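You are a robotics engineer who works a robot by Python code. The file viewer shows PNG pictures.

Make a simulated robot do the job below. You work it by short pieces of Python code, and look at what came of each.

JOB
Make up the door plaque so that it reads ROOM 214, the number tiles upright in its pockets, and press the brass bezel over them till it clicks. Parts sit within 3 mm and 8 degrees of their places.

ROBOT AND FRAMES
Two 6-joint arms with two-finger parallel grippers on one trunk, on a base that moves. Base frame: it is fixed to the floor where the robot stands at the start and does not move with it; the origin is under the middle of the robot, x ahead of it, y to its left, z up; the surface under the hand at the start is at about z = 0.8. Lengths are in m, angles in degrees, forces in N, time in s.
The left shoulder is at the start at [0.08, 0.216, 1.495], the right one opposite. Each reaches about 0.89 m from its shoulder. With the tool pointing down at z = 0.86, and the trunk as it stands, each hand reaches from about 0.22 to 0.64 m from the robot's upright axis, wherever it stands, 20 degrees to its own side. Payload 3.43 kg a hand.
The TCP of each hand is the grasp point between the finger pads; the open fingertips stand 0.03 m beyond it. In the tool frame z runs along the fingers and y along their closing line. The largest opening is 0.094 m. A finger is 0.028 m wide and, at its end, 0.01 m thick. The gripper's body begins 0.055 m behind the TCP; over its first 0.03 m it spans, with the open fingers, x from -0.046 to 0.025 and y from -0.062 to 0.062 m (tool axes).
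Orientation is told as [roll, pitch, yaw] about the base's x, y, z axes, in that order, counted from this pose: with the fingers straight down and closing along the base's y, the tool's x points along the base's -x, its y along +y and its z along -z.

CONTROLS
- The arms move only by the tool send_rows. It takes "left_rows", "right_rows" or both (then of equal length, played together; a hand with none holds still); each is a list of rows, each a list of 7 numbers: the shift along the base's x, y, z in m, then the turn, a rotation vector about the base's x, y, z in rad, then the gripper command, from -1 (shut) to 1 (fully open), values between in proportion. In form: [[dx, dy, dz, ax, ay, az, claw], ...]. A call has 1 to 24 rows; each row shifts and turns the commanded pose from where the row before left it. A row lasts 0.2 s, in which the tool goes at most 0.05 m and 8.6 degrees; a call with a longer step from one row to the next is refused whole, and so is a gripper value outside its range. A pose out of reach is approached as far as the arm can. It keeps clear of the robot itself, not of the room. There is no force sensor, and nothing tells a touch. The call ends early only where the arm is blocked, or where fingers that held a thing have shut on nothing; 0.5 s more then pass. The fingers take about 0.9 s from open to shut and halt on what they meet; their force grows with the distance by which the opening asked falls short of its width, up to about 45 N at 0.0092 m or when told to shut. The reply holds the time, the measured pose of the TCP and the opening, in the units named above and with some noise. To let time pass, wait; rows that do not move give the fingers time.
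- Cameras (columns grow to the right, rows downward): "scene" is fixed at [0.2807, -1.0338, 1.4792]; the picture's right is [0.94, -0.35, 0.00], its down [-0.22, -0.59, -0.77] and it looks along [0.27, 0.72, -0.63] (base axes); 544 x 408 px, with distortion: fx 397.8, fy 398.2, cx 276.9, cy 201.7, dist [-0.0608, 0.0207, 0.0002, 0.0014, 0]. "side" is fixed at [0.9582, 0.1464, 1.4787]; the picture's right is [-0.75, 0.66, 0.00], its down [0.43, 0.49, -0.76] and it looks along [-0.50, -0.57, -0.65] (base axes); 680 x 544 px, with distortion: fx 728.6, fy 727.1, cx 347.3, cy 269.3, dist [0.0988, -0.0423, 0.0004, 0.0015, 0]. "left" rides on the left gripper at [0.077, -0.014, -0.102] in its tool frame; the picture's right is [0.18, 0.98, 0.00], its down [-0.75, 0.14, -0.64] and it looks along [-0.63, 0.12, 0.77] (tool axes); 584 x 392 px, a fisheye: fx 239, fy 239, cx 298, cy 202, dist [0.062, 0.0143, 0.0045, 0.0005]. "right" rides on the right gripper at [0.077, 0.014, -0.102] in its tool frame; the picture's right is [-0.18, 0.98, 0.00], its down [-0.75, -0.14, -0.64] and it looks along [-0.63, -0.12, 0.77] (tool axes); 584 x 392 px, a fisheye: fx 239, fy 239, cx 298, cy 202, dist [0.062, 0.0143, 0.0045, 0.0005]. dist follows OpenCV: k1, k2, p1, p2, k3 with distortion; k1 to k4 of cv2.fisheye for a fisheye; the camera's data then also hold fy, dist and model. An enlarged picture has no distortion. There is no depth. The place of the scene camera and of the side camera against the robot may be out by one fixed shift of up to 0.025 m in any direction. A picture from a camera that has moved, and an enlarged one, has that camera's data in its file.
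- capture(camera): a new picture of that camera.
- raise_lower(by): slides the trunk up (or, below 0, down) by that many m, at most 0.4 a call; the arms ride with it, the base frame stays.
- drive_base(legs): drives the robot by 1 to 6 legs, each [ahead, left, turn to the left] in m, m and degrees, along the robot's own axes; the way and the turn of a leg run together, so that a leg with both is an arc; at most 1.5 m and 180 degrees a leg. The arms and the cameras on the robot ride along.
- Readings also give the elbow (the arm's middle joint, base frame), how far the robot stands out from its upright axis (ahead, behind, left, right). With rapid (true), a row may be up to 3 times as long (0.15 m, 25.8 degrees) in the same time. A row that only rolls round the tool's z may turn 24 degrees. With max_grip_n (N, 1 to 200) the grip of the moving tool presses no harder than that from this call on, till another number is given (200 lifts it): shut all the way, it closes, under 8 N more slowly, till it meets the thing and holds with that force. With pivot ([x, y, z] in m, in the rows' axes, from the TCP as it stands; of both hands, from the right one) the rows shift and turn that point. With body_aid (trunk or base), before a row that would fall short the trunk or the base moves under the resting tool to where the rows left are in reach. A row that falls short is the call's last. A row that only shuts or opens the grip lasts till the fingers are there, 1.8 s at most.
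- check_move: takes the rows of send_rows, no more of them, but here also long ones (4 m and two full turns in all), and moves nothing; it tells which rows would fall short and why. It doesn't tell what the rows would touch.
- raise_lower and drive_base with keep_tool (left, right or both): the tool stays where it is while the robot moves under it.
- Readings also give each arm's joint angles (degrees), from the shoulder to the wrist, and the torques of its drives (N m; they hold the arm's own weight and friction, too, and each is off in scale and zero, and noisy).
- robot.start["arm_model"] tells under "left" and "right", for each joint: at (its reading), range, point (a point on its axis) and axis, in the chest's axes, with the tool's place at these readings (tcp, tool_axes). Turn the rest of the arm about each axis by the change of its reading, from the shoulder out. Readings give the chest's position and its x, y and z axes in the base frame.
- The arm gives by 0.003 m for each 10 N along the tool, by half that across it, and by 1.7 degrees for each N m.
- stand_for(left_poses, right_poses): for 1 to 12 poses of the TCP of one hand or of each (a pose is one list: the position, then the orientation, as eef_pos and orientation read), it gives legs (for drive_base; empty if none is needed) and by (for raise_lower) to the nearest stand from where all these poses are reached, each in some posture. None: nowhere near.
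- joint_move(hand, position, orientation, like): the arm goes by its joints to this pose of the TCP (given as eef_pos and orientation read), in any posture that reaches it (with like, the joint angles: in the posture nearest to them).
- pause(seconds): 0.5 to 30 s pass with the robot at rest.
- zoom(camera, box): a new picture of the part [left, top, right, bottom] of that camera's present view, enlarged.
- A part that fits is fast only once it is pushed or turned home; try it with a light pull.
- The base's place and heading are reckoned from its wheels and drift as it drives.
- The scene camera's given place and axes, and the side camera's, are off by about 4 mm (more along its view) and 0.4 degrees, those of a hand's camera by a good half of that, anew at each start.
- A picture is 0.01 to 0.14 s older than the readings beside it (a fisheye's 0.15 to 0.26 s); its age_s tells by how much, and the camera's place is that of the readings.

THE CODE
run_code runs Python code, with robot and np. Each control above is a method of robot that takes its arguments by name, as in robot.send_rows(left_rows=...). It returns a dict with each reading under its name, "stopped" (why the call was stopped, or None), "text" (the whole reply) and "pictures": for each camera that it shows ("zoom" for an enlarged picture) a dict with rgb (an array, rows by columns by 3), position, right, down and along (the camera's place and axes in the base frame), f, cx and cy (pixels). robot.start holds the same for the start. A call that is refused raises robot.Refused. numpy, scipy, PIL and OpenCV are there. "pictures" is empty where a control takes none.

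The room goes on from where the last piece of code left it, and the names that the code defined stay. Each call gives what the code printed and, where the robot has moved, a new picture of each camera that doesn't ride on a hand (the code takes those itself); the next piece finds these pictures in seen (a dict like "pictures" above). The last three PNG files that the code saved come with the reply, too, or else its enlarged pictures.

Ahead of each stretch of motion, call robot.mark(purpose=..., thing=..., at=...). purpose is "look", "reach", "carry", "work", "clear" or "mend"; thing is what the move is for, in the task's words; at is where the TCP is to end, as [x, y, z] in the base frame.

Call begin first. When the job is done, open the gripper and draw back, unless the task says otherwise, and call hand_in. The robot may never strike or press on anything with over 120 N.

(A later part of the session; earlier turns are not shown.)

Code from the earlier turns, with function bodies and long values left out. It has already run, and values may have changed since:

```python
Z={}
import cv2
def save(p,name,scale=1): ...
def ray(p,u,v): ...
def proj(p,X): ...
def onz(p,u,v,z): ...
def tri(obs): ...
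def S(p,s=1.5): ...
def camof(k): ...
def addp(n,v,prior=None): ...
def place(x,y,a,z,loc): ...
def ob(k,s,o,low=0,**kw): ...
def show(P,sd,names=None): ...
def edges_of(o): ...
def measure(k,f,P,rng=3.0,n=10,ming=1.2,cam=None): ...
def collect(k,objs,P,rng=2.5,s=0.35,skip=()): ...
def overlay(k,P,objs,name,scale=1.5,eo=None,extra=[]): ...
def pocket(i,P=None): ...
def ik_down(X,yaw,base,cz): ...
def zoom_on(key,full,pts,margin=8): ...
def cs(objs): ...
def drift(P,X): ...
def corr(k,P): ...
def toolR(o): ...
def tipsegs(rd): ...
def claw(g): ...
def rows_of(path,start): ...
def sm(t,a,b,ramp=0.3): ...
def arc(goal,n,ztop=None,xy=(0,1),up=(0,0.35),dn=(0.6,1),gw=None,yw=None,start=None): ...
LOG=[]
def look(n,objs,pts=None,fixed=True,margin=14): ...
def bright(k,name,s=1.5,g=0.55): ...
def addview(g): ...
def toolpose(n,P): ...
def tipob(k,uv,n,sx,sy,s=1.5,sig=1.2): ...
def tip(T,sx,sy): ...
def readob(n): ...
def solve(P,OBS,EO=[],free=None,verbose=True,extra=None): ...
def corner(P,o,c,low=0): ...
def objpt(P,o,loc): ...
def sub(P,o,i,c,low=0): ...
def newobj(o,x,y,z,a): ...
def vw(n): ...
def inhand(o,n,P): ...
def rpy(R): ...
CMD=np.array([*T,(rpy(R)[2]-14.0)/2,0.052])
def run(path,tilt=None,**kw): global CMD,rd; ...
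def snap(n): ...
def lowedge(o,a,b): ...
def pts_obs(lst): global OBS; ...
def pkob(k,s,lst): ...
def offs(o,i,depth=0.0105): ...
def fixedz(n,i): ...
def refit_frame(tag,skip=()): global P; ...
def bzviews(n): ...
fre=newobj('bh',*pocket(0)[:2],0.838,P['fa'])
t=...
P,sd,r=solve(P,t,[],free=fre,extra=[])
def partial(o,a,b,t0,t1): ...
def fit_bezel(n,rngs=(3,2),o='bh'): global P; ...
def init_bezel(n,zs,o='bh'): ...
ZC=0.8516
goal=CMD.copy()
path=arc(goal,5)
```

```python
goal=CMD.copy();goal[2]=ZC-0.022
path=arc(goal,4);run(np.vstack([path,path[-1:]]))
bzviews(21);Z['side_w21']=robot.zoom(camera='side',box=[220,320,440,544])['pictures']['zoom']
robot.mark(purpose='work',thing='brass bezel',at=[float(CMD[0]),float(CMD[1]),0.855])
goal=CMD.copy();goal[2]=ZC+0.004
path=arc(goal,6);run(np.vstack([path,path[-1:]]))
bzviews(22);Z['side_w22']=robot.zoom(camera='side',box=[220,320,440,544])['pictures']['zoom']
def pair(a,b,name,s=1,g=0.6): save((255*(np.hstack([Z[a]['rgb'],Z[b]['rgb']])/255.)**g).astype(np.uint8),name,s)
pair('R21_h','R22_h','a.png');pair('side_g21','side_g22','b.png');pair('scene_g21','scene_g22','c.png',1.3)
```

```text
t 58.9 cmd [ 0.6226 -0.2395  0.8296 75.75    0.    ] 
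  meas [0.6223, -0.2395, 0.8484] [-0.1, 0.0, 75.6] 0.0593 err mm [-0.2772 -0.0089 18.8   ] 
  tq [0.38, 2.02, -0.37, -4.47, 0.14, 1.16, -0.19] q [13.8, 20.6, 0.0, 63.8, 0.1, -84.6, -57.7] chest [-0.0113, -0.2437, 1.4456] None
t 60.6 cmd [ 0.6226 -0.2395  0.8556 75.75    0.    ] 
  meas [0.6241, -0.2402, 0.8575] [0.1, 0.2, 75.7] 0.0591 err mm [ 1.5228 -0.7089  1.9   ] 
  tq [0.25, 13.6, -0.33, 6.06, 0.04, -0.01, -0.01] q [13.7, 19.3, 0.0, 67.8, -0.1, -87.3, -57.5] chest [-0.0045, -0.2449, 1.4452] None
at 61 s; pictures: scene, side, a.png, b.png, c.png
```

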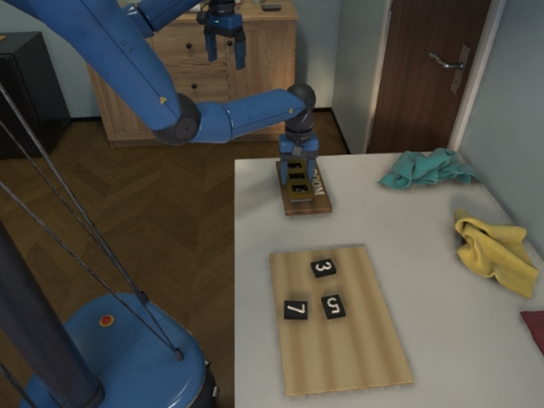

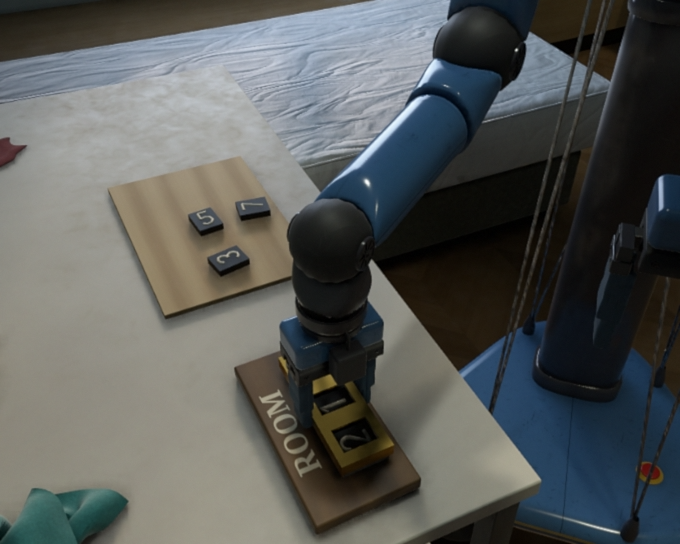

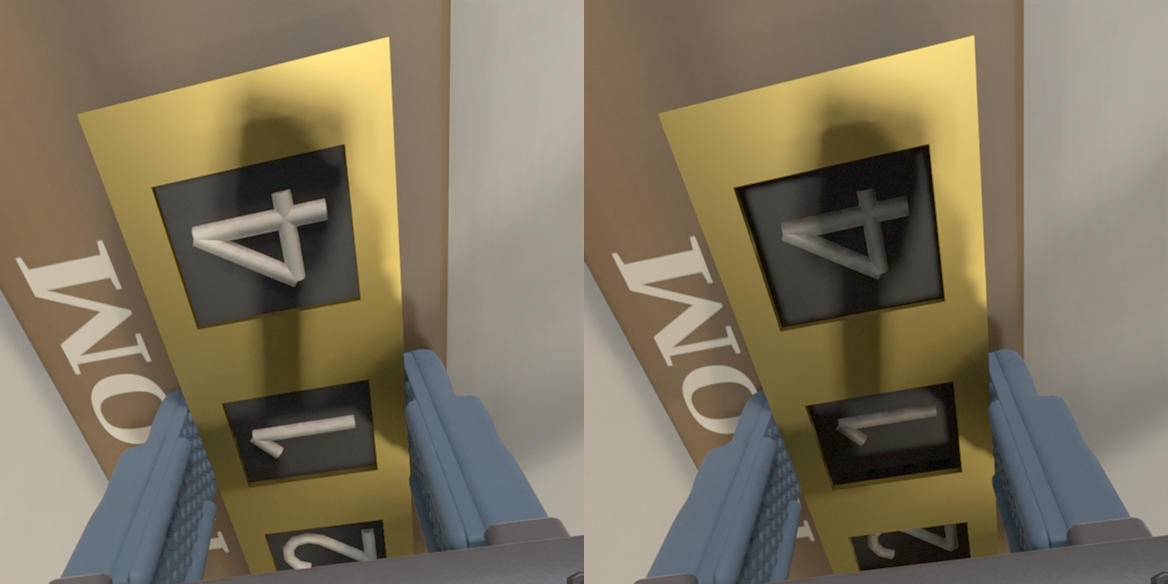

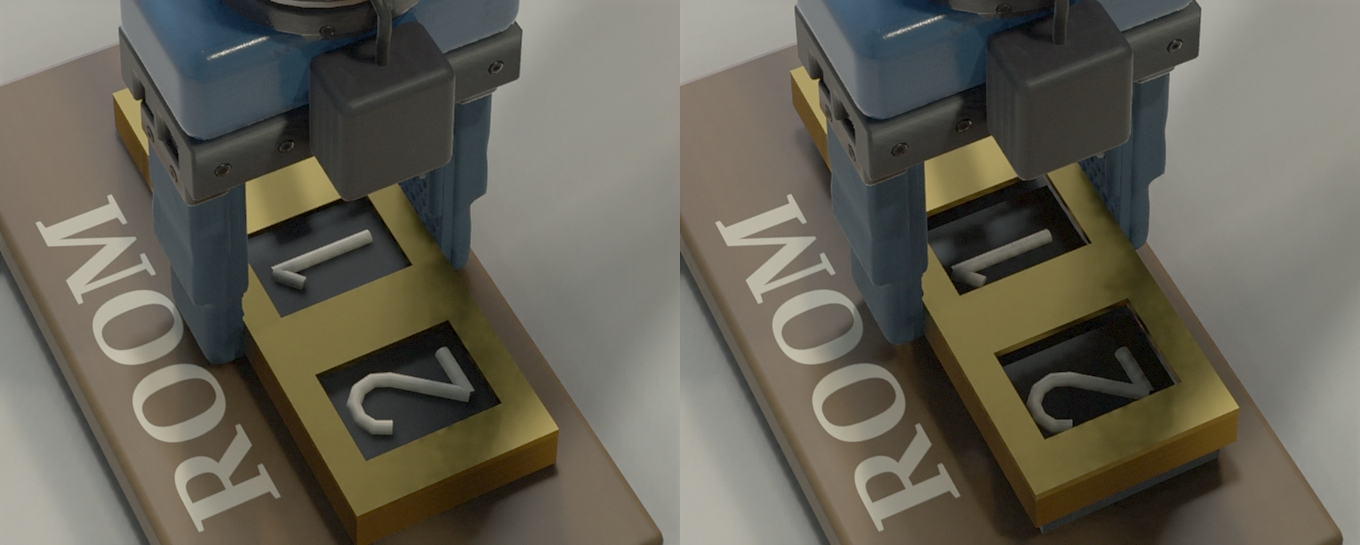

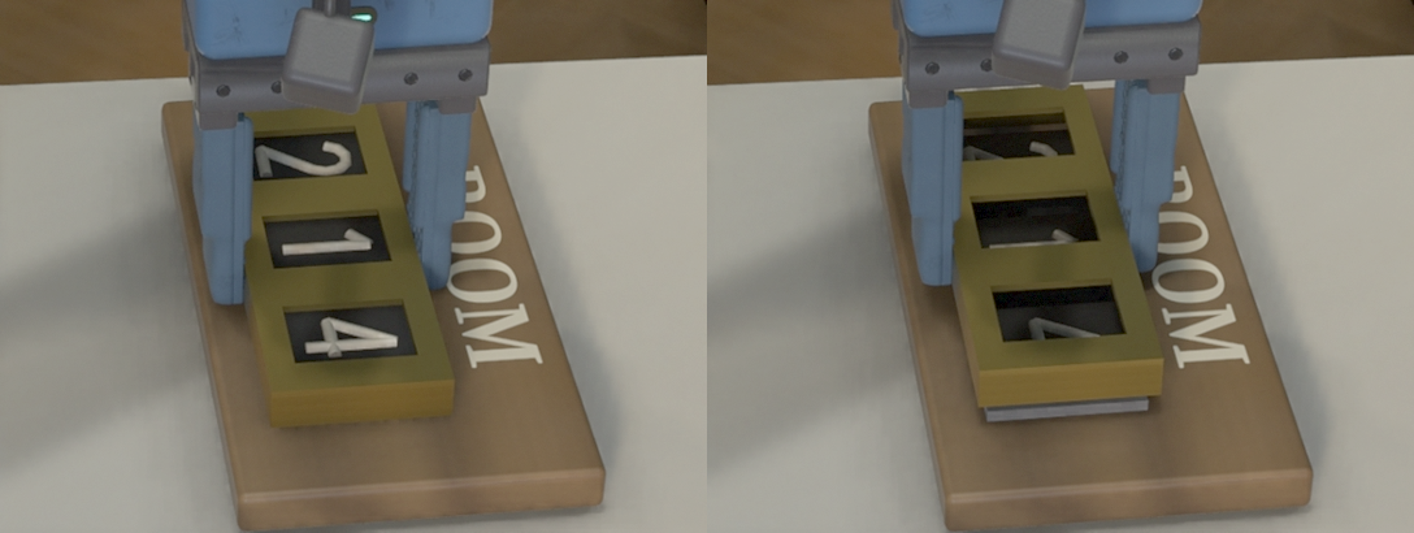

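```python
print('pressed');d=fit_bezel(21,(3,2))
P['bhz']+=0.0085;P['bhx']+=0.0007
t=pts_obs([('side_g22',1,'bh',0,dict(TL=(1036-680,496),BL=(1240-680,409),TR=(790-680,71))),('scene_g22',1.3,'bh',0,dict(BR=(979-707,370),TR=(1163-707,358)))])
P,sd,r=solve(P,t,[],free=fre,extra=[])
print('pulled');d=fit_bezel(22,(3,2))
def shift(a,b,box):
    x0,y0,x1,y1=box;A=cv2.cvtColor(Z[a]['rgb'],cv2.COLOR_RGB2GRAY).astype(np.float32)[y0:y1,x0:x1];B=cv2.cvtColor(Z[b]['rgb'],cv2.COLOR_RGB2GRAY).astype(np.float32)[y0:y1,x0:x1]
    return cv2.findTransformECC(A,B,np.eye(2,3,dtype=np.float32),cv2.MOTION_TRANSLATION)[1][:,2]
for n in (19,20,21,22): print(n,shift('side_g18',f'side_g{n}',(25,185,135,310)),shift('side_g18',f'side_g{n}',(160,430,265,540)))
pair('side_w21','side_w22','a.png')
Z['side_u']=robot.zoom(camera='side',box=[300,460,430,544])['pictures']['zoom'];bright('side_u','c.png',1.5,0.45)
for c_,l in LOG[-5:]: print(l['text'])
```

```text
pressed
rms 0.694915470265576 44
rms 0.7737818591540575 44
bhx 623.1±0.0; bhy -238.5±0.0; bhz 831.4±0.0; bha -14.37±0.03; bhr0 -0.14±0.06; bhr1 0.06±0.12
bh lower edge centre - pocket: world mm [-0.2342 -0.2847 -3.8412] along up/left [-0.16 -0.33] yaw -0.02
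top above frame top mm 10.958702872287397
rms 0.1703877369171768 16
pulled
rms 1.3988697760199083 44
rms 0.5800943475272704 42
bhx 622.9±0.0; bhy -239.1±0.0; bhz 840.4±0.0; bha -14.39±0.03; bhr0 -0.31±0.05; bhr1 0.11±0.12
bh lower edge centre - pocket: world mm [-0.4038 -0.9684  5.166 ] along up/left [-0.15 -1.04] yaw -0.04
top above frame top mm 19.96577298627278
19 [ 0.0271 -0.3068] [ 0.0623 -0.3716]
20 [ 0.0039 -0.3549] [ 0.0989 -0.4345]
21 [-0.0217 -0.311 ] [ 0.1074 -0.4009]
22 [-0.4296 -0.6854] [-0.1364 -0.9315]
t: 54.9
left_eef_pos: [0.5193, 0.032, 1.0948]
left_orientation: [0.0, 0.0, 31.9]
left_finger_gap: 0.0939
left_joint angles: [-26.8, 41.6, 0.0, 73.6, 0.0, -115.2, 26.8]
left_joint torques: [0.08, 19.05, 0.44, 6.24, -0.07, 0.0, 0.11]
left_elbow: [0.2173, 0.0055, 1.1997]
right_eef_pos: [0.6223, -0.2382, 0.859]
right_orientation: [0.0, 0.2, 75.6]
right_finger_gap: 0.059
right_joint angles: [13.5, 19.4, 0.0, 68.1, -0.1, -87.6, -57.3]
right_joint torques: [0.11, 12.79, -0.36, 6.62, 0.01, -0.11, 0.0]
right_elbow: [0.3242, -0.3361, 1.1158]
right joints allow a turn about the tool's z of: [230.0, -110.0]
trunk travel left (down, up): [-0.776, 0.064]
robot x, y, heading: [-0.0045, -0.2456, 32.0]
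stands out: [0.643, 0.393, 0.336, 0.391]
chest position: [-0.0052, -0.2458, 1.4438]
chest axes: [[0.8501, 0.5267, -0.0004], [-0.5267, 0.8501, 0.0001], [0.0004, 0.0001, 1.0]]
t: 56.5
left_eef_pos: [0.5188, 0.0313, 1.0951]
left_orientation: [0.0, 0.0, 31.9]
left_finger_gap: 0.0939
left_joint angles: [-26.8, 41.6, 0.0, 73.6, 0.0, -115.2, 26.8]
left_joint torques: [0.0, 19.62, 0.03, 6.3, -0.09, -0.03, 0.07]
left_elbow: [0.2173, 0.0055, 1.1997]
right_eef_pos: [0.6222, -0.2404, 0.8508]
right_orientation: [-0.1, 0.3, 75.6]
right_finger_gap: 0.059
right_joint angles: [13.6, 19.4, 0.0, 66.8, -0.3, -86.4, -57.4]
right_joint torques: [0.72, 11.65, -0.38, 5.58, -0.07, -0.15, -0.04]
right_elbow: [0.3229, -0.3342, 1.1149]
right joints allow a turn about the tool's z of: [230.0, -110.0]
trunk travel left (down, up): [-0.776, 0.064]
robot x, y, heading: [-0.0044, -0.2455, 32.0]
stands out: [0.644, 0.393, 0.336, 0.392]
chest position: [-0.005, -0.2453, 1.4438]
chest axes: [[0.85, 0.5269, -0.0007], [-0.5269, 0.85, -0.0001], [0.0006, 0.0004, 1.0]]
t: 57.8
left_eef_pos: [0.5166, 0.0317, 1.0966]
left_orientation: [0.0, -0.2, 31.7]
left_finger_gap: 0.0939
left_joint angles: [-26.8, 41.6, 0.0, 73.5, 0.0, -115.1, 26.8]
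left_joint torques: [0.39, 19.15, 0.06, 5.99, 0.0, -0.05, 0.1]
left_elbow: [0.2173, 0.0055, 1.1997]
right_eef_pos: [0.6222, -0.2404, 0.8508]
right_orientation: [-0.1, 0.3, 75.6]
right_finger_gap: 0.059
right_joint angles: [13.7, 20.1, 0.0, 65.4, -0.2, -85.8, -57.5]
right_joint torques: [0.54, 5.38, -0.35, 0.87, -0.14, 0.79, 0.0]
right_elbow: [0.3288, -0.3386, 1.1157]
right joints allow a turn about the tool's z of: [230.0, -110.0]
trunk travel left (down, up): [-0.776, 0.064]
robot x, y, heading: [-0.0045, -0.2456, 32.0]
stands out: [0.64, 0.393, 0.336, 0.392]
chest position: [-0.0089, -0.244, 1.4445]
chest axes: [[0.8501, 0.5266, 0.0022], [-0.5266, 0.8501, -0.0015], [-0.0027, 0.0001, 1.0]]
t: 58.9
left_eef_pos: [0.5142, 0.0311, 1.0973]
left_orientation: [0.0, -0.3, 31.7]
left_finger_gap: 0.0939
left_joint angles: [-26.8, 41.6, 0.0, 73.5, 0.0, -115.1, 26.8]
left_joint torques: [0.13, 19.6, 0.31, 5.98, -0.08, -0.12, 0.11]
left_elbow: [0.2173, 0.0055, 1.1997]
right_eef_pos: [0.6223, -0.2395, 0.8484]
right_orientation: [-0.1, 0.0, 75.6]
right_finger_gap: 0.0593
right_joint angles: [13.8, 20.6, 0.0, 63.8, 0.1, -84.6, -57.7]
right_joint torques: [0.38, 2.02, -0.37, -4.47, 0.14, 1.16, -0.19]
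right_elbow: [0.3278, -0.335, 1.1163]
right joints allow a turn about the tool's z of: [230.0, -110.0]
trunk travel left (down, up): [-0.776, 0.064]
robot x, y, heading: [-0.0045, -0.2456, 32.0]
stands out: [0.638, 0.393, 0.336, 0.392]
chest position: [-0.0113, -0.2437, 1.4456]
chest axes: [[0.8501, 0.5266, 0.0039], [-0.5266, 0.8501, -0.0022], [-0.0045, -0.0002, 1.0]]
t: 60.6
left_eef_pos: [0.52, 0.0309, 1.0956]
left_orientation: [0.1, 0.0, 31.8]
left_finger_gap: 0.0939
left_joint angles: [-26.8, 41.7, 0.0, 73.6, 0.0, -115.2, 26.8]
left_joint torques: [0.27, 18.74, 0.23, 6.15, -0.07, 0.01, 0.11]
left_elbow: [0.2174, 0.0062, 1.1974]
right_eef_pos: [0.6241, -0.2402, 0.8575]
right_orientation: [0.1, 0.2, 75.7]
right_finger_gap: 0.0591
right_joint angles: [13.7, 19.3, 0.0, 67.8, -0.1, -87.3, -57.5]
right_joint torques: [0.25, 13.6, -0.33, 6.06, 0.04, -0.01, -0.01]
right_elbow: [0.3248, -0.3386, 1.1129]
right joints allow a turn about the tool's z of: [230.0, -110.0]
trunk travel left (down, up): [-0.776, 0.064]
robot x, y, heading: [-0.0045, -0.2456, 32.0]
stands out: [0.644, 0.393, 0.336, 0.392]
chest position: [-0.0045, -0.2449, 1.4452]
chest axes: [[0.8501, 0.5267, -0.0006], [-0.5267, 0.8501, 0.0002], [0.0007, 0.0001, 1.0]]
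at 61 s; pictures: b.png, a.png, c.png
```

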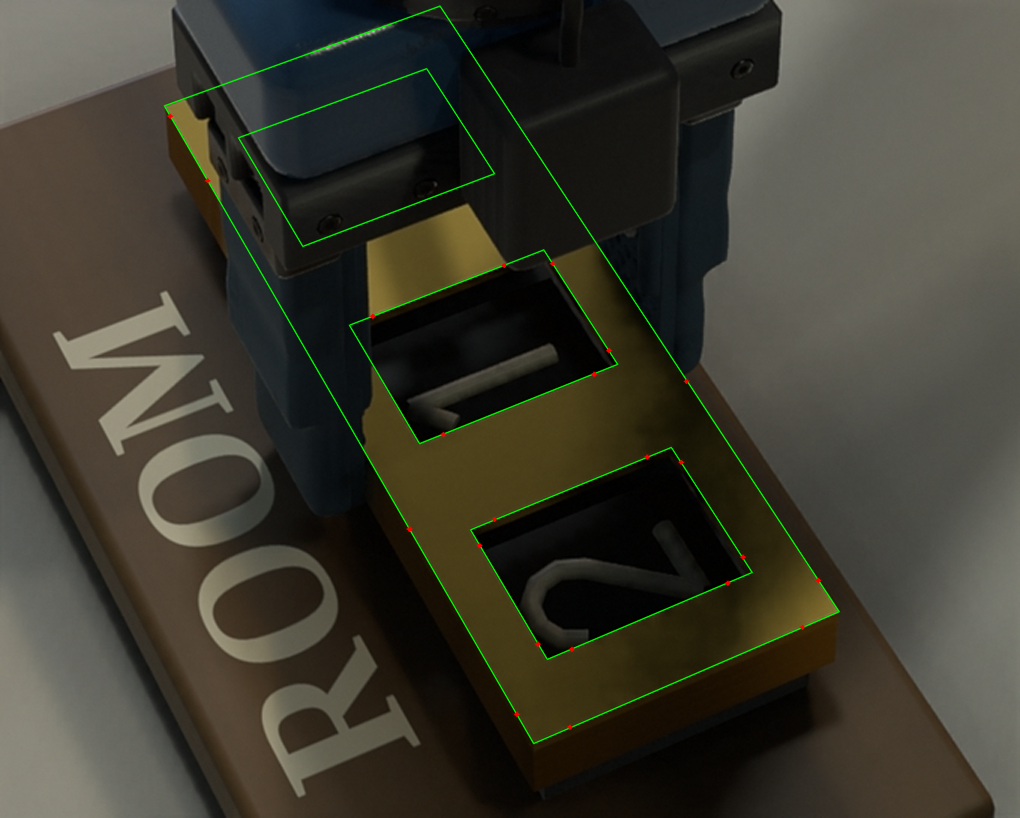

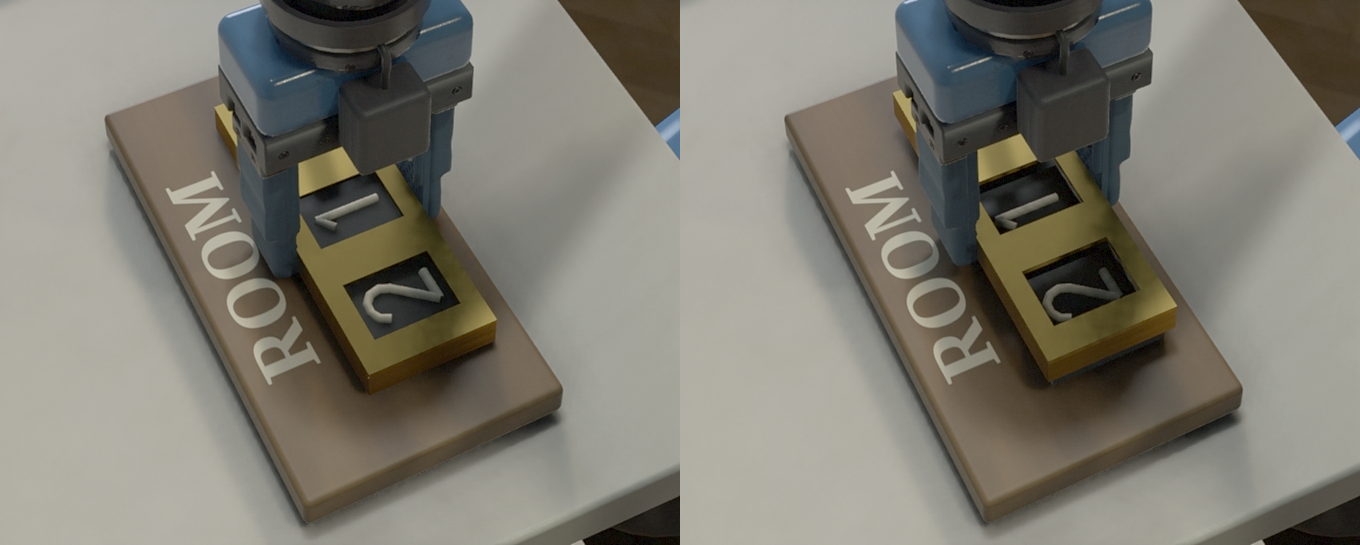

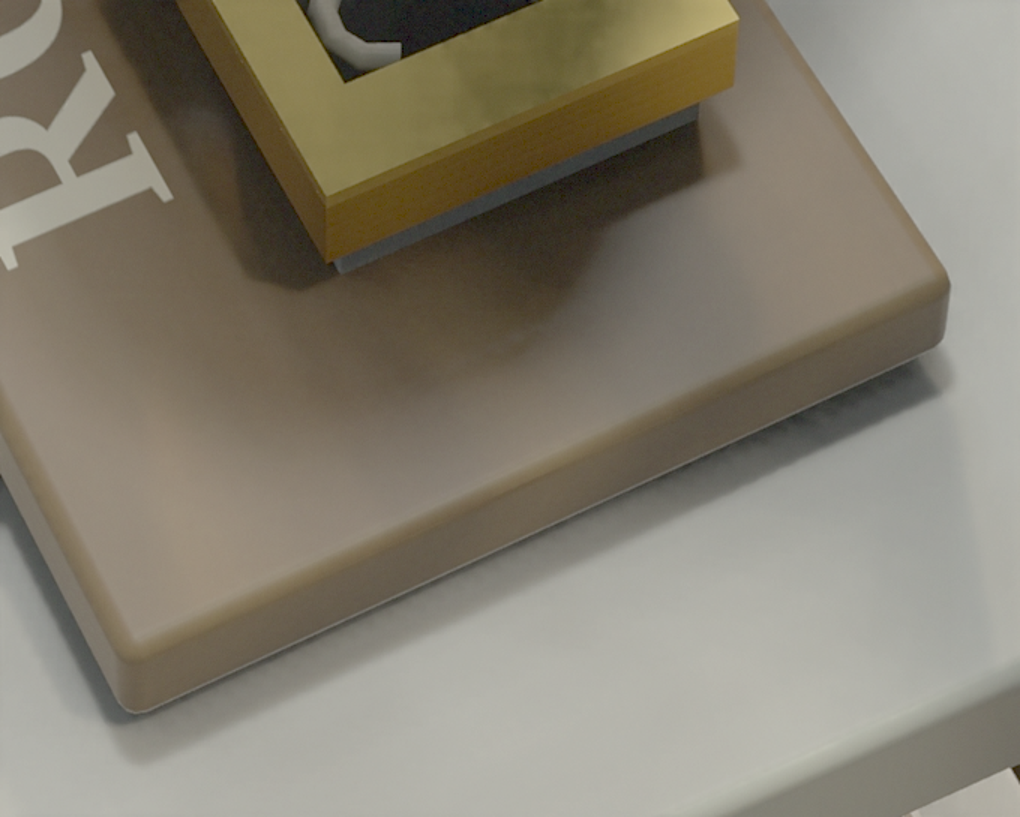

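```python
P['fx']-=0.00005;P['fy']-=0.00025
robot.mark(purpose='mend',thing='brass bezel',at=[float(P['fx']),float(P['fy']),0.85])
goal=CMD+[0.0003,0.0007,-0.0015,0,0]
run(arc(goal,9,ztop=CMD[2]+0.024,xy=(0.2,0.7),up=(0,0.45),dn=(0.45,1)))
bzviews(23)
P['bhz']-=0.002;P['bhx']+=0.0003;P['bhy']+=0.0007
init_bezel(23,np.arange(0.836,0.841,0.0005))
d=fit_bezel(23,(4,3,2));print(shift('side_g22','side_g23',(25,185,135,310)))
```

```text
t 62.8 cmd [ 0.6229 -0.2388  0.8541 75.75    0.    ] 
  meas [0.6229, -0.2379, 0.8537] [0.1, 0.2, 75.7] 0.0591 err mm [ 0.0228  0.8911 -0.4   ] 
  tq [0.45, 13.56, -0.39, 6.21, 0.03, 0.04, -0.06] q [13.6, 19.4, 0.0, 67.3, -0.1, -86.9, -57.4] chest [-0.005, -0.245, 1.4452] None
0.836 3; 0.8365 3; 0.837 0; 0.8375 0; 0.838 5; 0.8385 5; 0.839 5; 0.8395 1; 0.84 1; 0.8405 1; 0.841 2; rms 0.5704168413107064 44
rms 0.5520214005774973 42
rms 0.5524959179609156 42
bhx 622.5±0.0; bhy -238.3±0.0; bhz 838.5±0.0; bha -14.40±0.03; bhr0 -0.34±0.05; bhr1 0.14±0.12
bh lower edge centre - pocket: world mm [-0.7733  0.0625  3.2535] along up/left [-0.76 -0.13] yaw -0.05
top above frame top mm 18.053162277729463
[ 0.0585 -0.0303]
at 63 s; pictures: scene, side, b.png, c.png
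```

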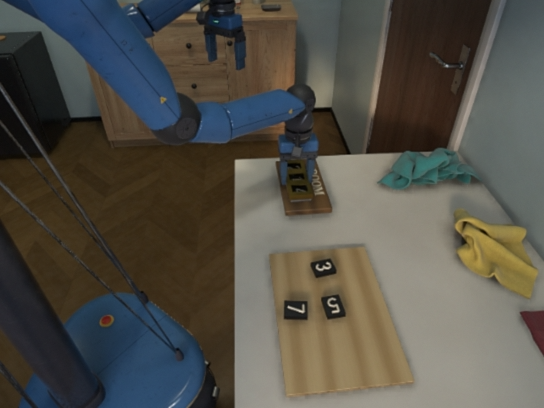

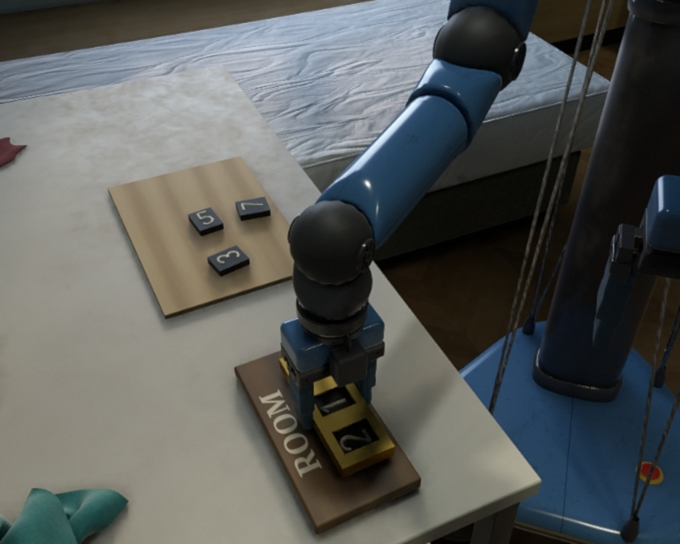

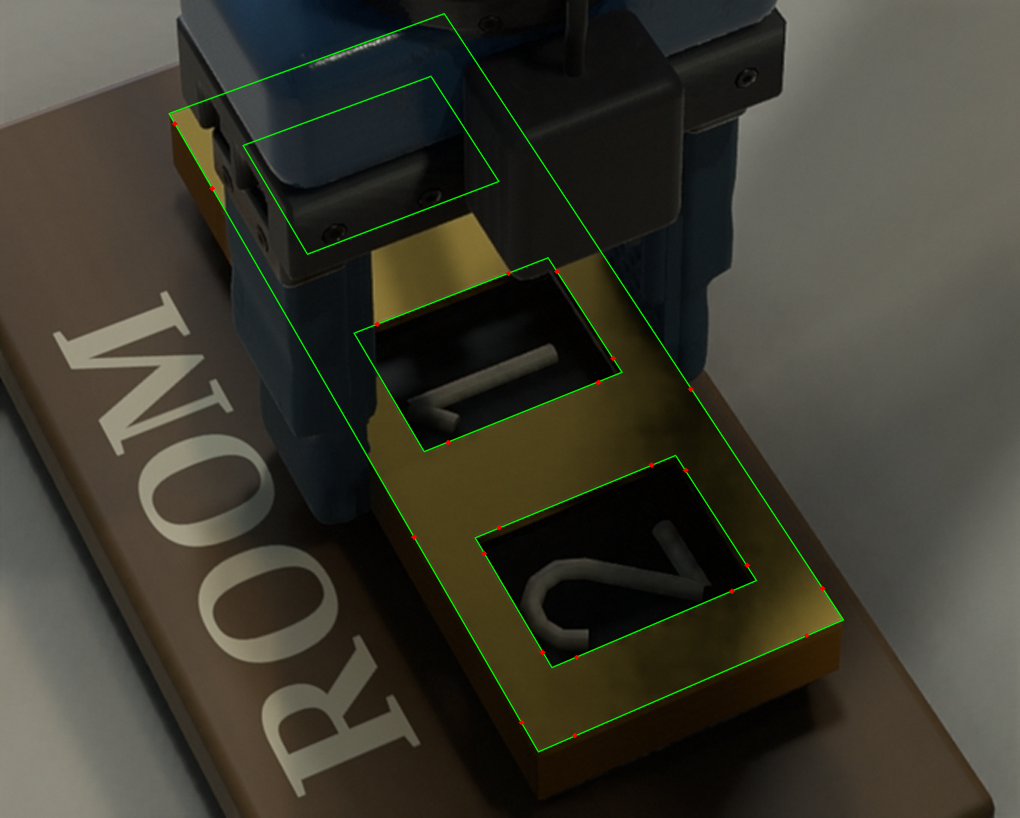

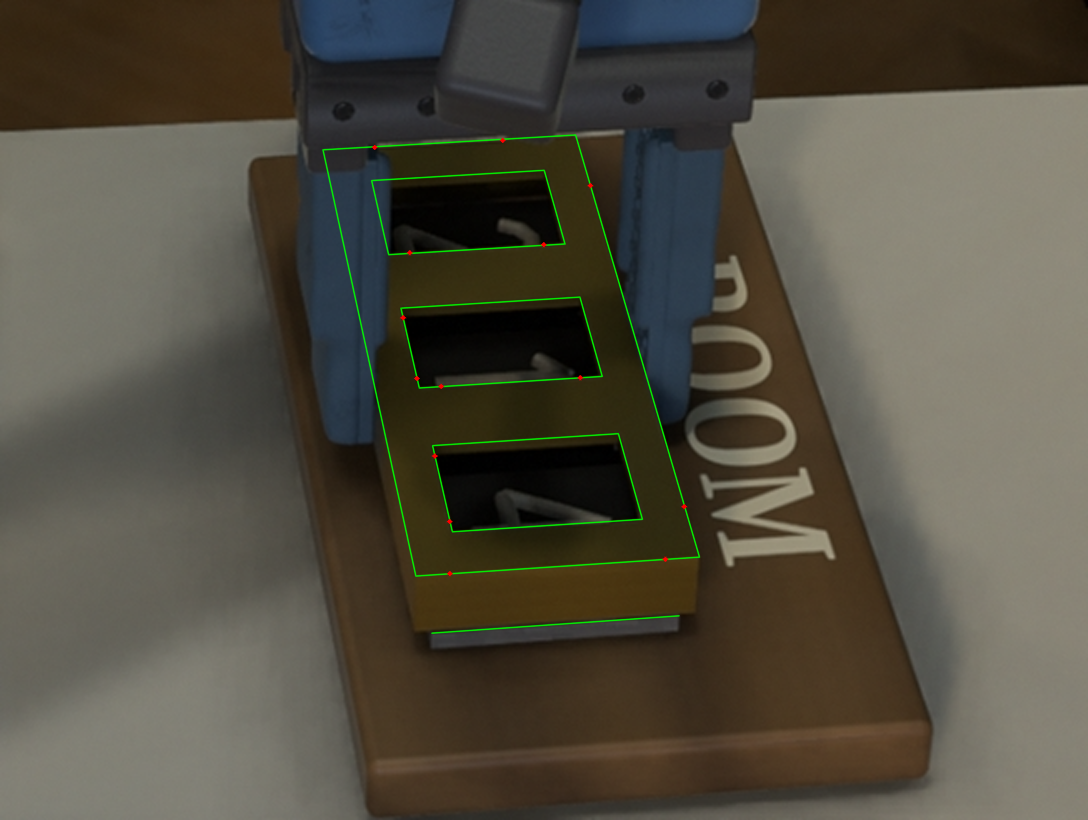

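```python
goal=CMD+[0.0007,0,-0.0078,0,0]
run(arc(goal,6,ztop=CMD[2]-0.001,xy=(0,0.3),up=(0,0.33),dn=(0.25,1)))
bzviews(24);P.update(bhx=P['fx'],bhy=P['fy'],bhz=0.8316,bhr0=0.,bhr1=0.)
d=fit_bezel(24,(3,2))
assert abs(P['bhz']-0.8316)<0.0006
g=CMD.copy();g[4]=0.067
run([g]);assert rd['right_finger_gap']>0.064
robot.mark(purpose='work',thing='brass bezel',at=[float(P['fx']),float(P['fy']),0.862])
goal=CMD.copy();goal[2]=0.8655
path=arc(goal,4);g=goal.copy();g[4]=0.040
run(np.vstack([path,g]))
bzviews(25);bright('R25_h','a.png');overlay('side_g25',P,['bh'],'b.png');bright('scene_g25','c.png',2)
```

```text
t 64.5 cmd [ 0.6236 -0.2388  0.8463 75.75    0.    ] 
  meas [0.6235, -0.239, 0.8475] [0.0, 0.0, 75.7] 0.0591 err mm [-0.0772 -0.2089  1.2   ] 
  tq [0.18, 12.69, -0.33, 6.15, -0.32, 0.38, 0.03] q [13.7, 19.7, 0.0, 65.5, 0.0, -85.3, -57.6] chest [-0.0061, -0.2445, 1.4437] None
rms 0.4397179547223948 42
rms 0.4476758719374993 42
bhx 623.2±0.0; bhy -238.6±0.0; bhz 831.6±0.0; bha -14.39±0.03; bhr0 -0.01±0.06; bhr1 0.04±0.12
bh lower edge centre - pocket: world mm [-0.012  -0.1597 -3.5568] along up/left [ 0.03 -0.16] yaw -0.04
top above frame top mm 11.243191631234772
t 65.2 cmd [ 0.6236 -0.2388  0.8463 75.75    0.067 ] 
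  meas [0.6239, -0.2389, 0.8475] [0.0, 0.0, 75.7] 0.0672 err mm [ 0.3228 -0.1089  1.2   ] 
  tq [0.03, 11.63, -0.39, 5.67, -0.02, 0.19, 0.02] q [13.7, 19.7, 0.0, 65.6, 0.0, -85.3, -57.6] chest [-0.0056, -0.2444, 1.4437] None
t 67.2 cmd [ 0.6236 -0.2388  0.8655 75.75    0.04  ] 
  meas [0.6232, -0.2391, 0.8652] [0.0, 0.0, 75.7] 0.0402 err mm [-0.3772 -0.3089 -0.3   ] 
  tq [0.1, 13.11, -0.45, 6.22, 0.02, -0.01, 0.0] q [13.7, 19.1, 0.0, 69.9, 0.0, -88.9, -57.6] chest [-0.0054, -0.245, 1.4449] None
at 67 s; pictures: scene, side, a.png, b.png, c.png
```

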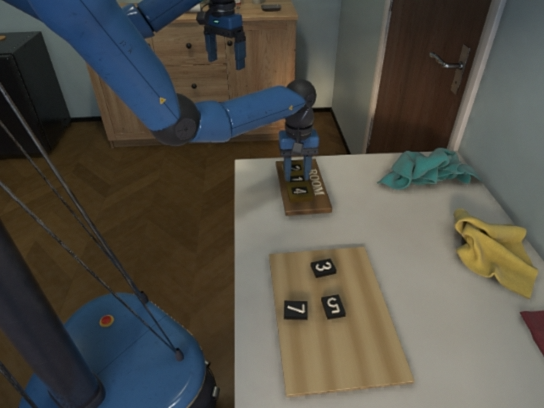

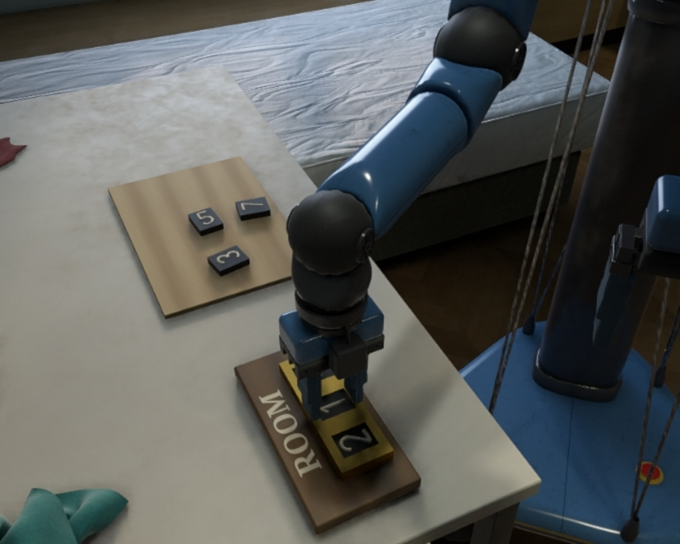

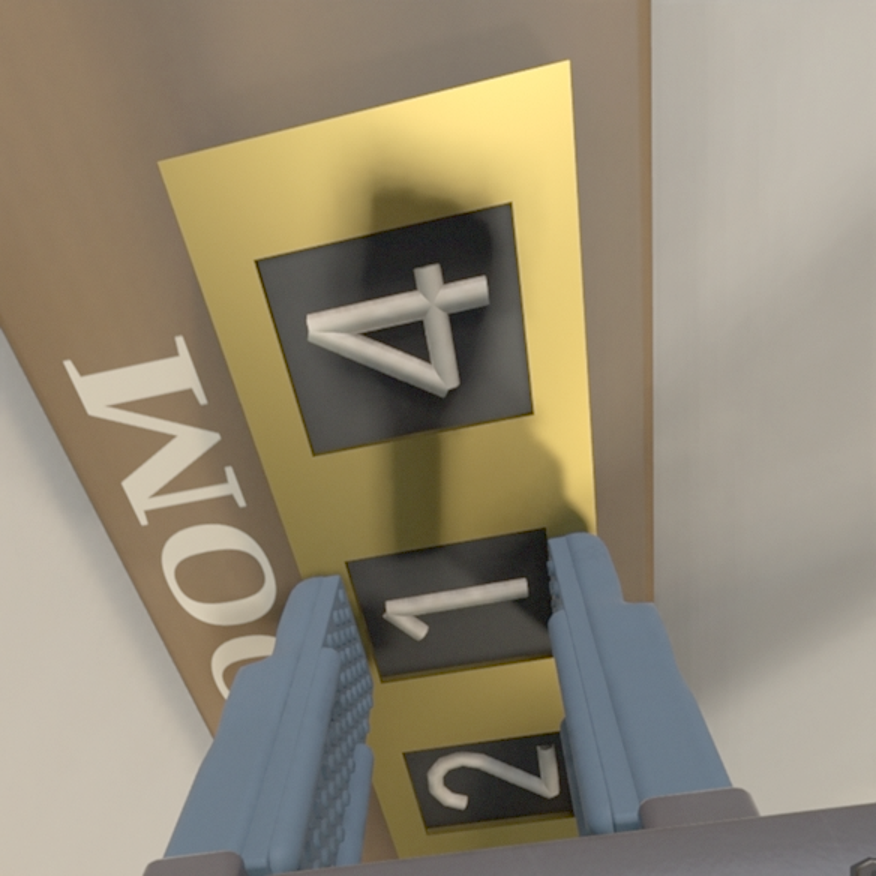

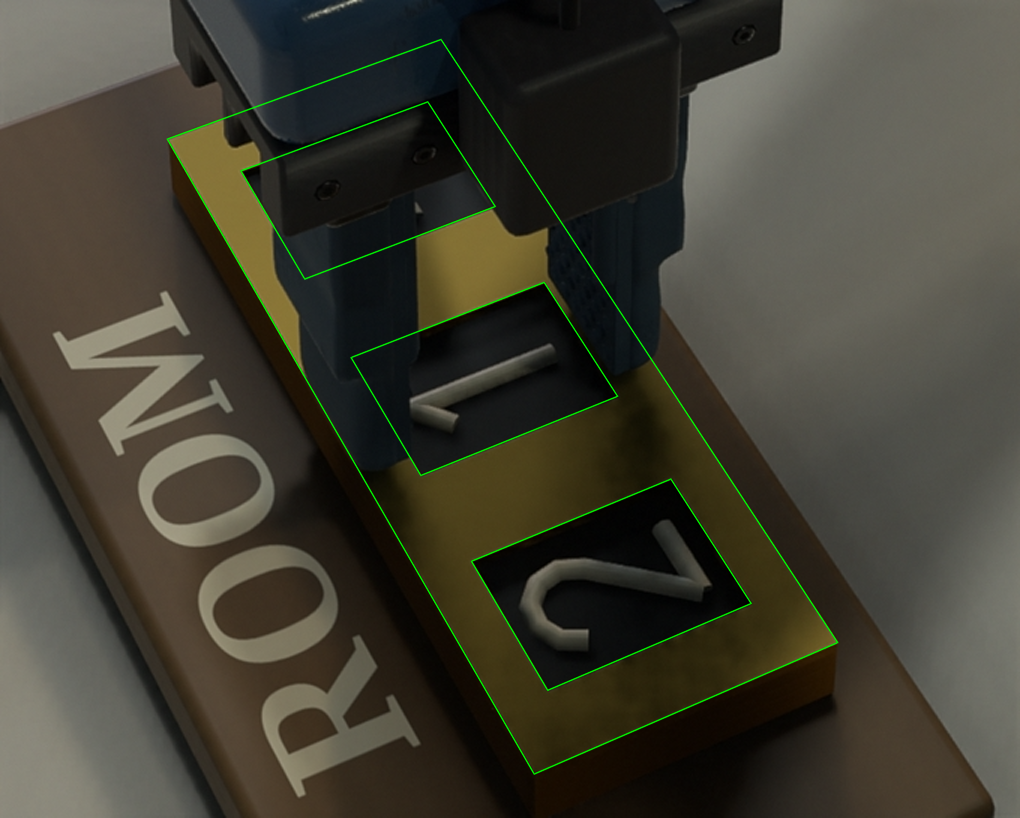

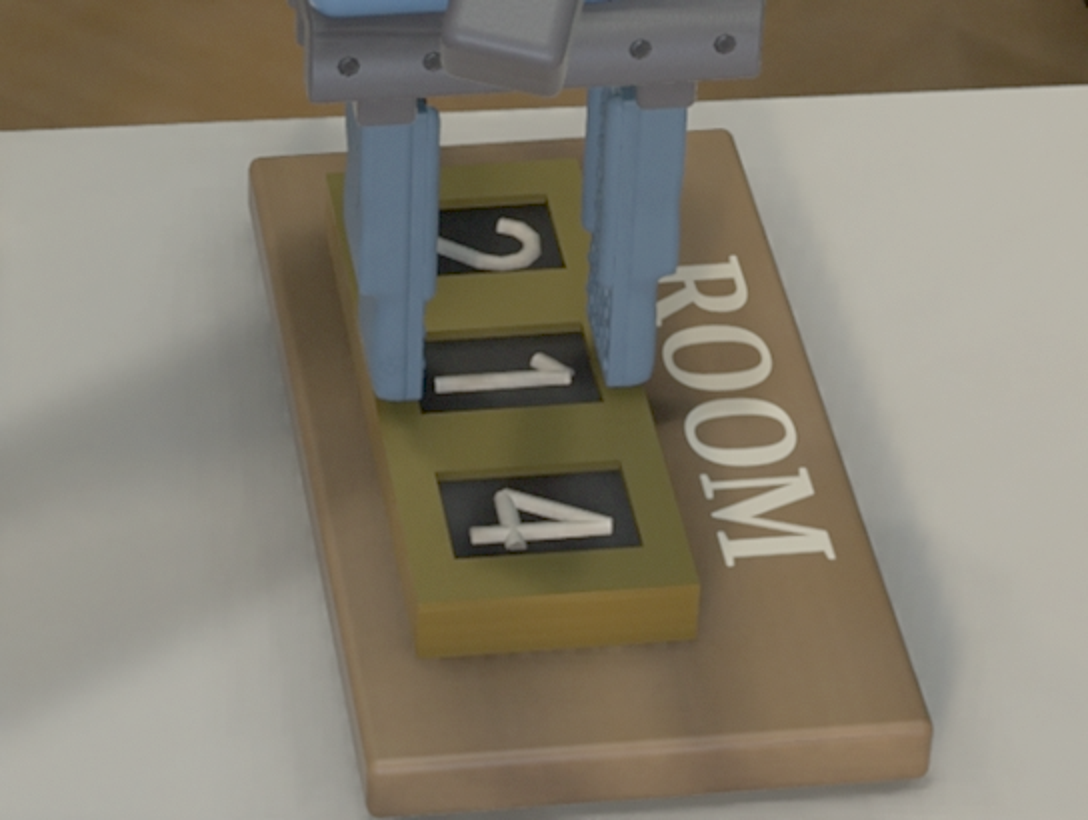

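```python
goal=CMD.copy();goal[2]=0.862-0.028
path=arc(goal,8)
try: run(np.vstack([path,path[-1:],path[-1:]]))
except RuntimeError: print(rd['text'])
bzviews(26);d=fit_bezel(26,(3,2));bright('R26_h','a.png')
```

```text
t 69.3 cmd [ 0.6236 -0.2388  0.834  75.75    0.04  ] 
  meas [0.6234, -0.2393, 0.8625] [-0.2, -0.1, 75.7] 0.0398 err mm [-0.1772 -0.5089 28.5   ] 
  tq [-0.64, -4.77, -0.35, -8.17, 0.33, 2.56, -0.01] q [13.8, 20.6, 0.0, 66.1, 0.1, -86.9, -57.7] chest [-0.0163, -0.2455, 1.4458] None
rms 1.2843686462463786 42
rms 1.207690252445311 44
bhx 623.2±0.0; bhy -238.6±0.0; bhz 831.4±0.0; bha -14.39±0.04; bhr0 0.01±0.05; bhr1 -0.07±0.12
bh lower edge centre - pocket: world mm [-0.0389 -0.1158 -3.7793] along up/left [-0.01 -0.12] yaw -0.04
top above frame top mm 11.020721946142785
at 69 s; pictures: scene, side, b.png, c.png, a.png
```

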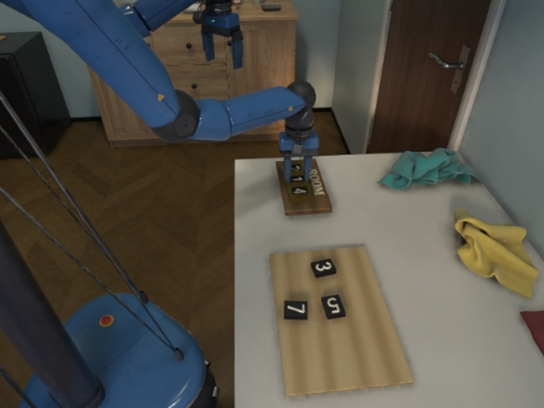

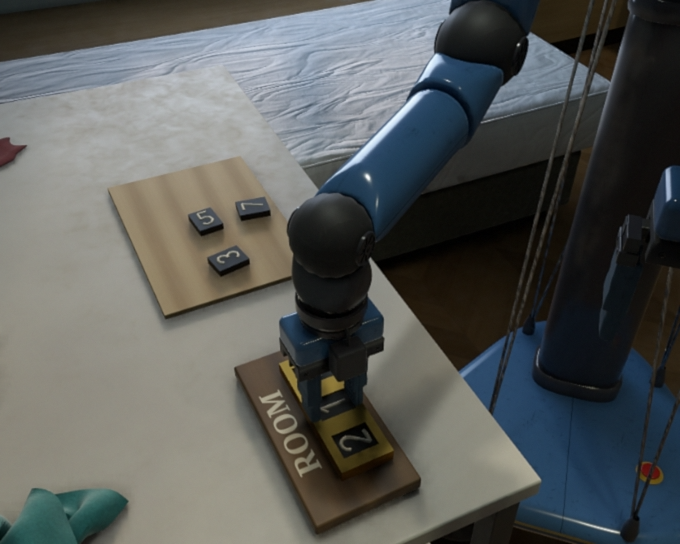

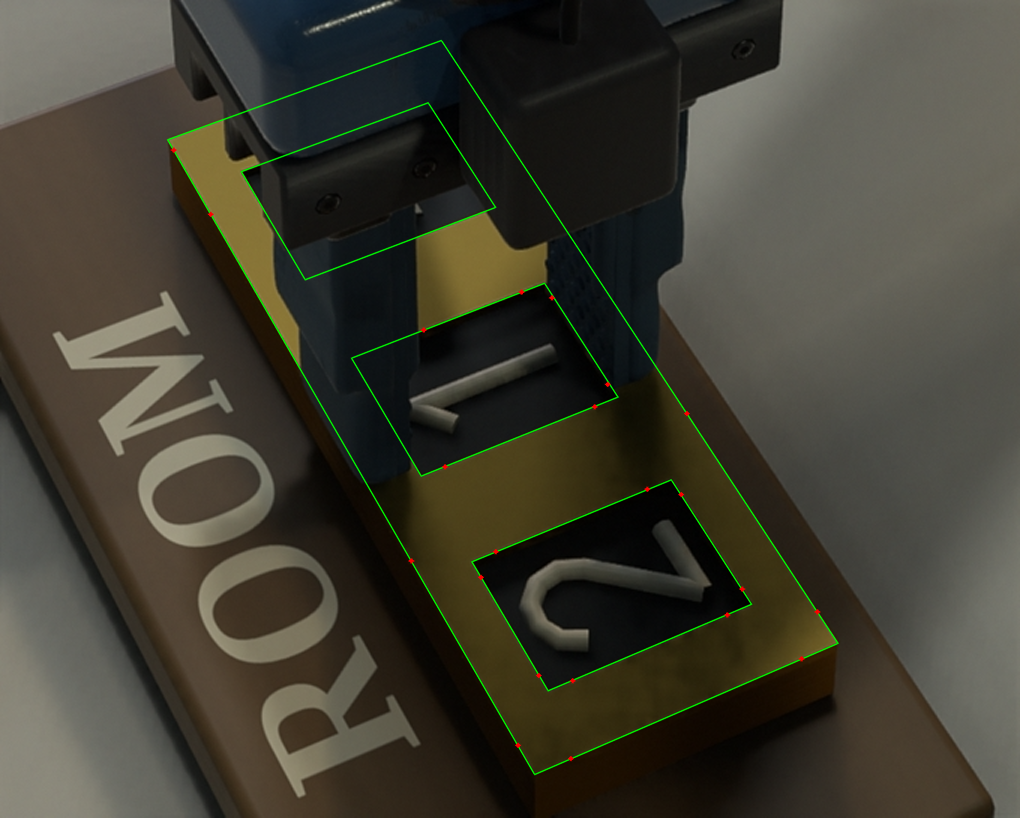

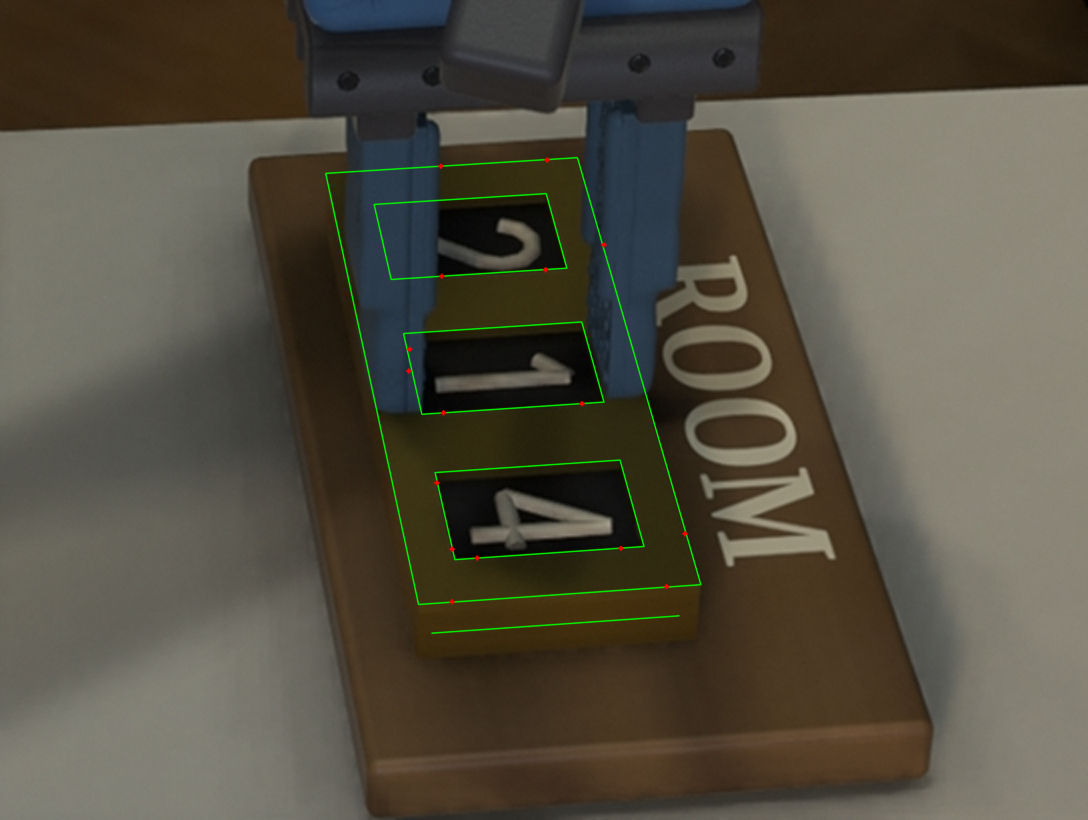

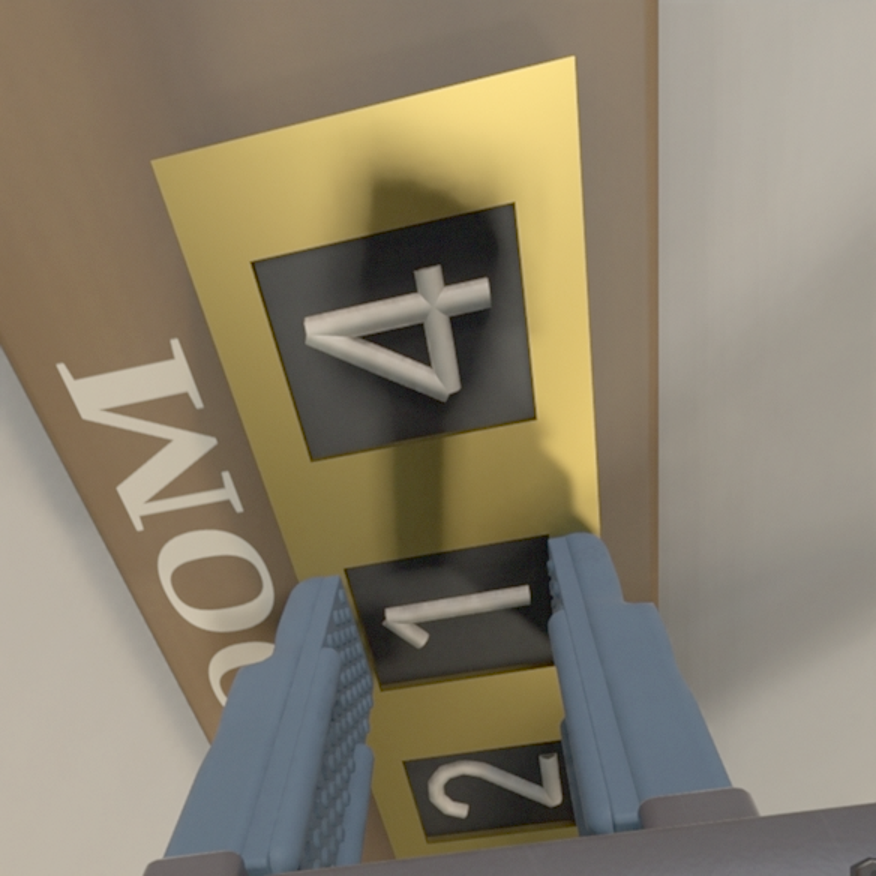

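```python
goal=CMD.copy();goal[2]=0.8645
path=arc(goal,6);g=goal.copy();g[4]=0.070
run(np.vstack([path,g]));assert rd['right_finger_gap']>0.066
robot.mark(purpose='work',thing='brass bezel',at=[float(P['fx']),float(P['fy']),0.854])
goal=CMD.copy();goal[2]=0.8515;goal[0]-=0.0002
path=arc(goal,3);g=goal.copy();g[4]=0
run(np.vstack([path,g]),max_grip_n=25)
def wide(n): Z[f'side_w{n}']=robot.zoom(camera='side',box=[220,320,440,544])['pictures']['zoom']
bzviews(27);wide(27)
goal=CMD.copy();goal[2]+=0.003
path=arc(goal,3);run(np.vstack([path,path[-1:]]))
bzviews(28);wide(28)
def rel(a,b):
    print(a,b,'M',shift(f'side_g{a}',f'side_g{b}',(25,185,135,310)),'R',shift(f'side_g{a}',f'side_g{b}',(160,430,265,540)),'bezel corner',shift(f'side_g{a}',f'side_g{b}',(525,390,575,445)),'digit2',shift(f'side_g{a}',f'side_g{b}',(360,368,440,400)),'hand',shift(f'side_g{a}',f'side_g{b}',(200,110,300,175)))
rel(25,27);rel(27,28)
pair('R27_h','R28_h','a.png');pair('side_w27','side_w28','b.png');pair('scene_g27','scene_g28','c.png',1.3)
```

```text
t 71.2 cmd [ 0.6236 -0.2388  0.8645 75.75    0.07  ] 
  meas [0.6249, -0.2399, 0.865] [0.1, 0.1, 75.6] 0.07 err mm [ 1.3228 -1.1089  0.5   ] 
  tq [0.12, 12.77, -0.31, 5.98, 0.02, 0.03, 0.0] q [13.7, 19.3, 0.0, 69.4, 0.0, -88.8, -57.6] chest [-0.0057, -0.2433, 1.4435] None
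t 73.2 cmd [ 0.6234 -0.2388  0.8515 75.75    0.    ] 
  meas [0.623, -0.2386, 0.853] [0.3, 0.1, 75.7] 0.059 err mm [-0.3772  0.1911  1.5   ] 
  tq [0.31, 13.03, -0.31, 6.92, -0.14, 0.38, 0.03] q [13.7, 19.7, 0.0, 66.4, 0.0, -86.4, -57.6] chest [-0.0059, -0.2434, 1.4435] None
t 74.1 cmd [ 0.6234 -0.2388  0.8545 75.75    0.    ] 
  meas [0.6241, -0.2387, 0.8527] [0.2, 0.2, 75.7] 0.059 err mm [ 0.7228  0.0911 -1.8   ] 
  tq [0.03, 15.5, -0.34, 7.37, -0.02, 0.07, 0.01] q [13.7, 19.5, 0.0, 66.9, -0.1, -86.7, -57.5] chest [-0.0052, -0.2433, 1.4435] None
Traceback (most recent call last):
  File "code44", line 15, in <module>
    rel(25,27);rel(27,28)
    ~~~^^^^^^^
  File "code44", line 14, in rel
    print(a,b,'M',shift(f'side_g{a}',f'side_g{b}',(25,185,135,310)),'R',shift(f'side_g{a}',f'side_g{b}',(160,430,265,540)),'bezel corner',shift(f'side_g{a}',f'side_g{b}',(525,390,575,445)),'digit2',shift(f'side_g{a}',f'side_g{b}',(360,368,440,400)),'hand',shift(f'side_g{a}',f'side_g{b}',(200,110,300,175)))
                                                                                                                                                                                                                                                                ~~~~~^^^^^^^^^^^^^^^^^^^^^^^^^^^^^^^^^^^^^^^^^^^^^
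  File "code40", line 8, in shift
    return cv2.findTransformECC(A,B,np.eye(2,3,dtype=np.float32),cv2.MOTION_TRANSLATION)[1][:,2]
           ~~~~~~~~~~~~~~~~~~~~^^^^^^^^^^^^^^^^^^^^^^^^^^^^^^^^^^^^^^^^^^^^^^^^^^^^^^^^^
cv2.error: OpenCV(4.12.0) /io/opencv/modules/video/src/ecc.cpp:589: error: (-7:Iterations do not converge) The algorithm stopped before its convergence. The correlation is going to be minimized. Images may be uncorrelated or non-overlapped in function 'findTransformECC'
at 74 s; pictures: scene, side, 203_zoom.png, 204_zoom.png, 205_zoom.png
```

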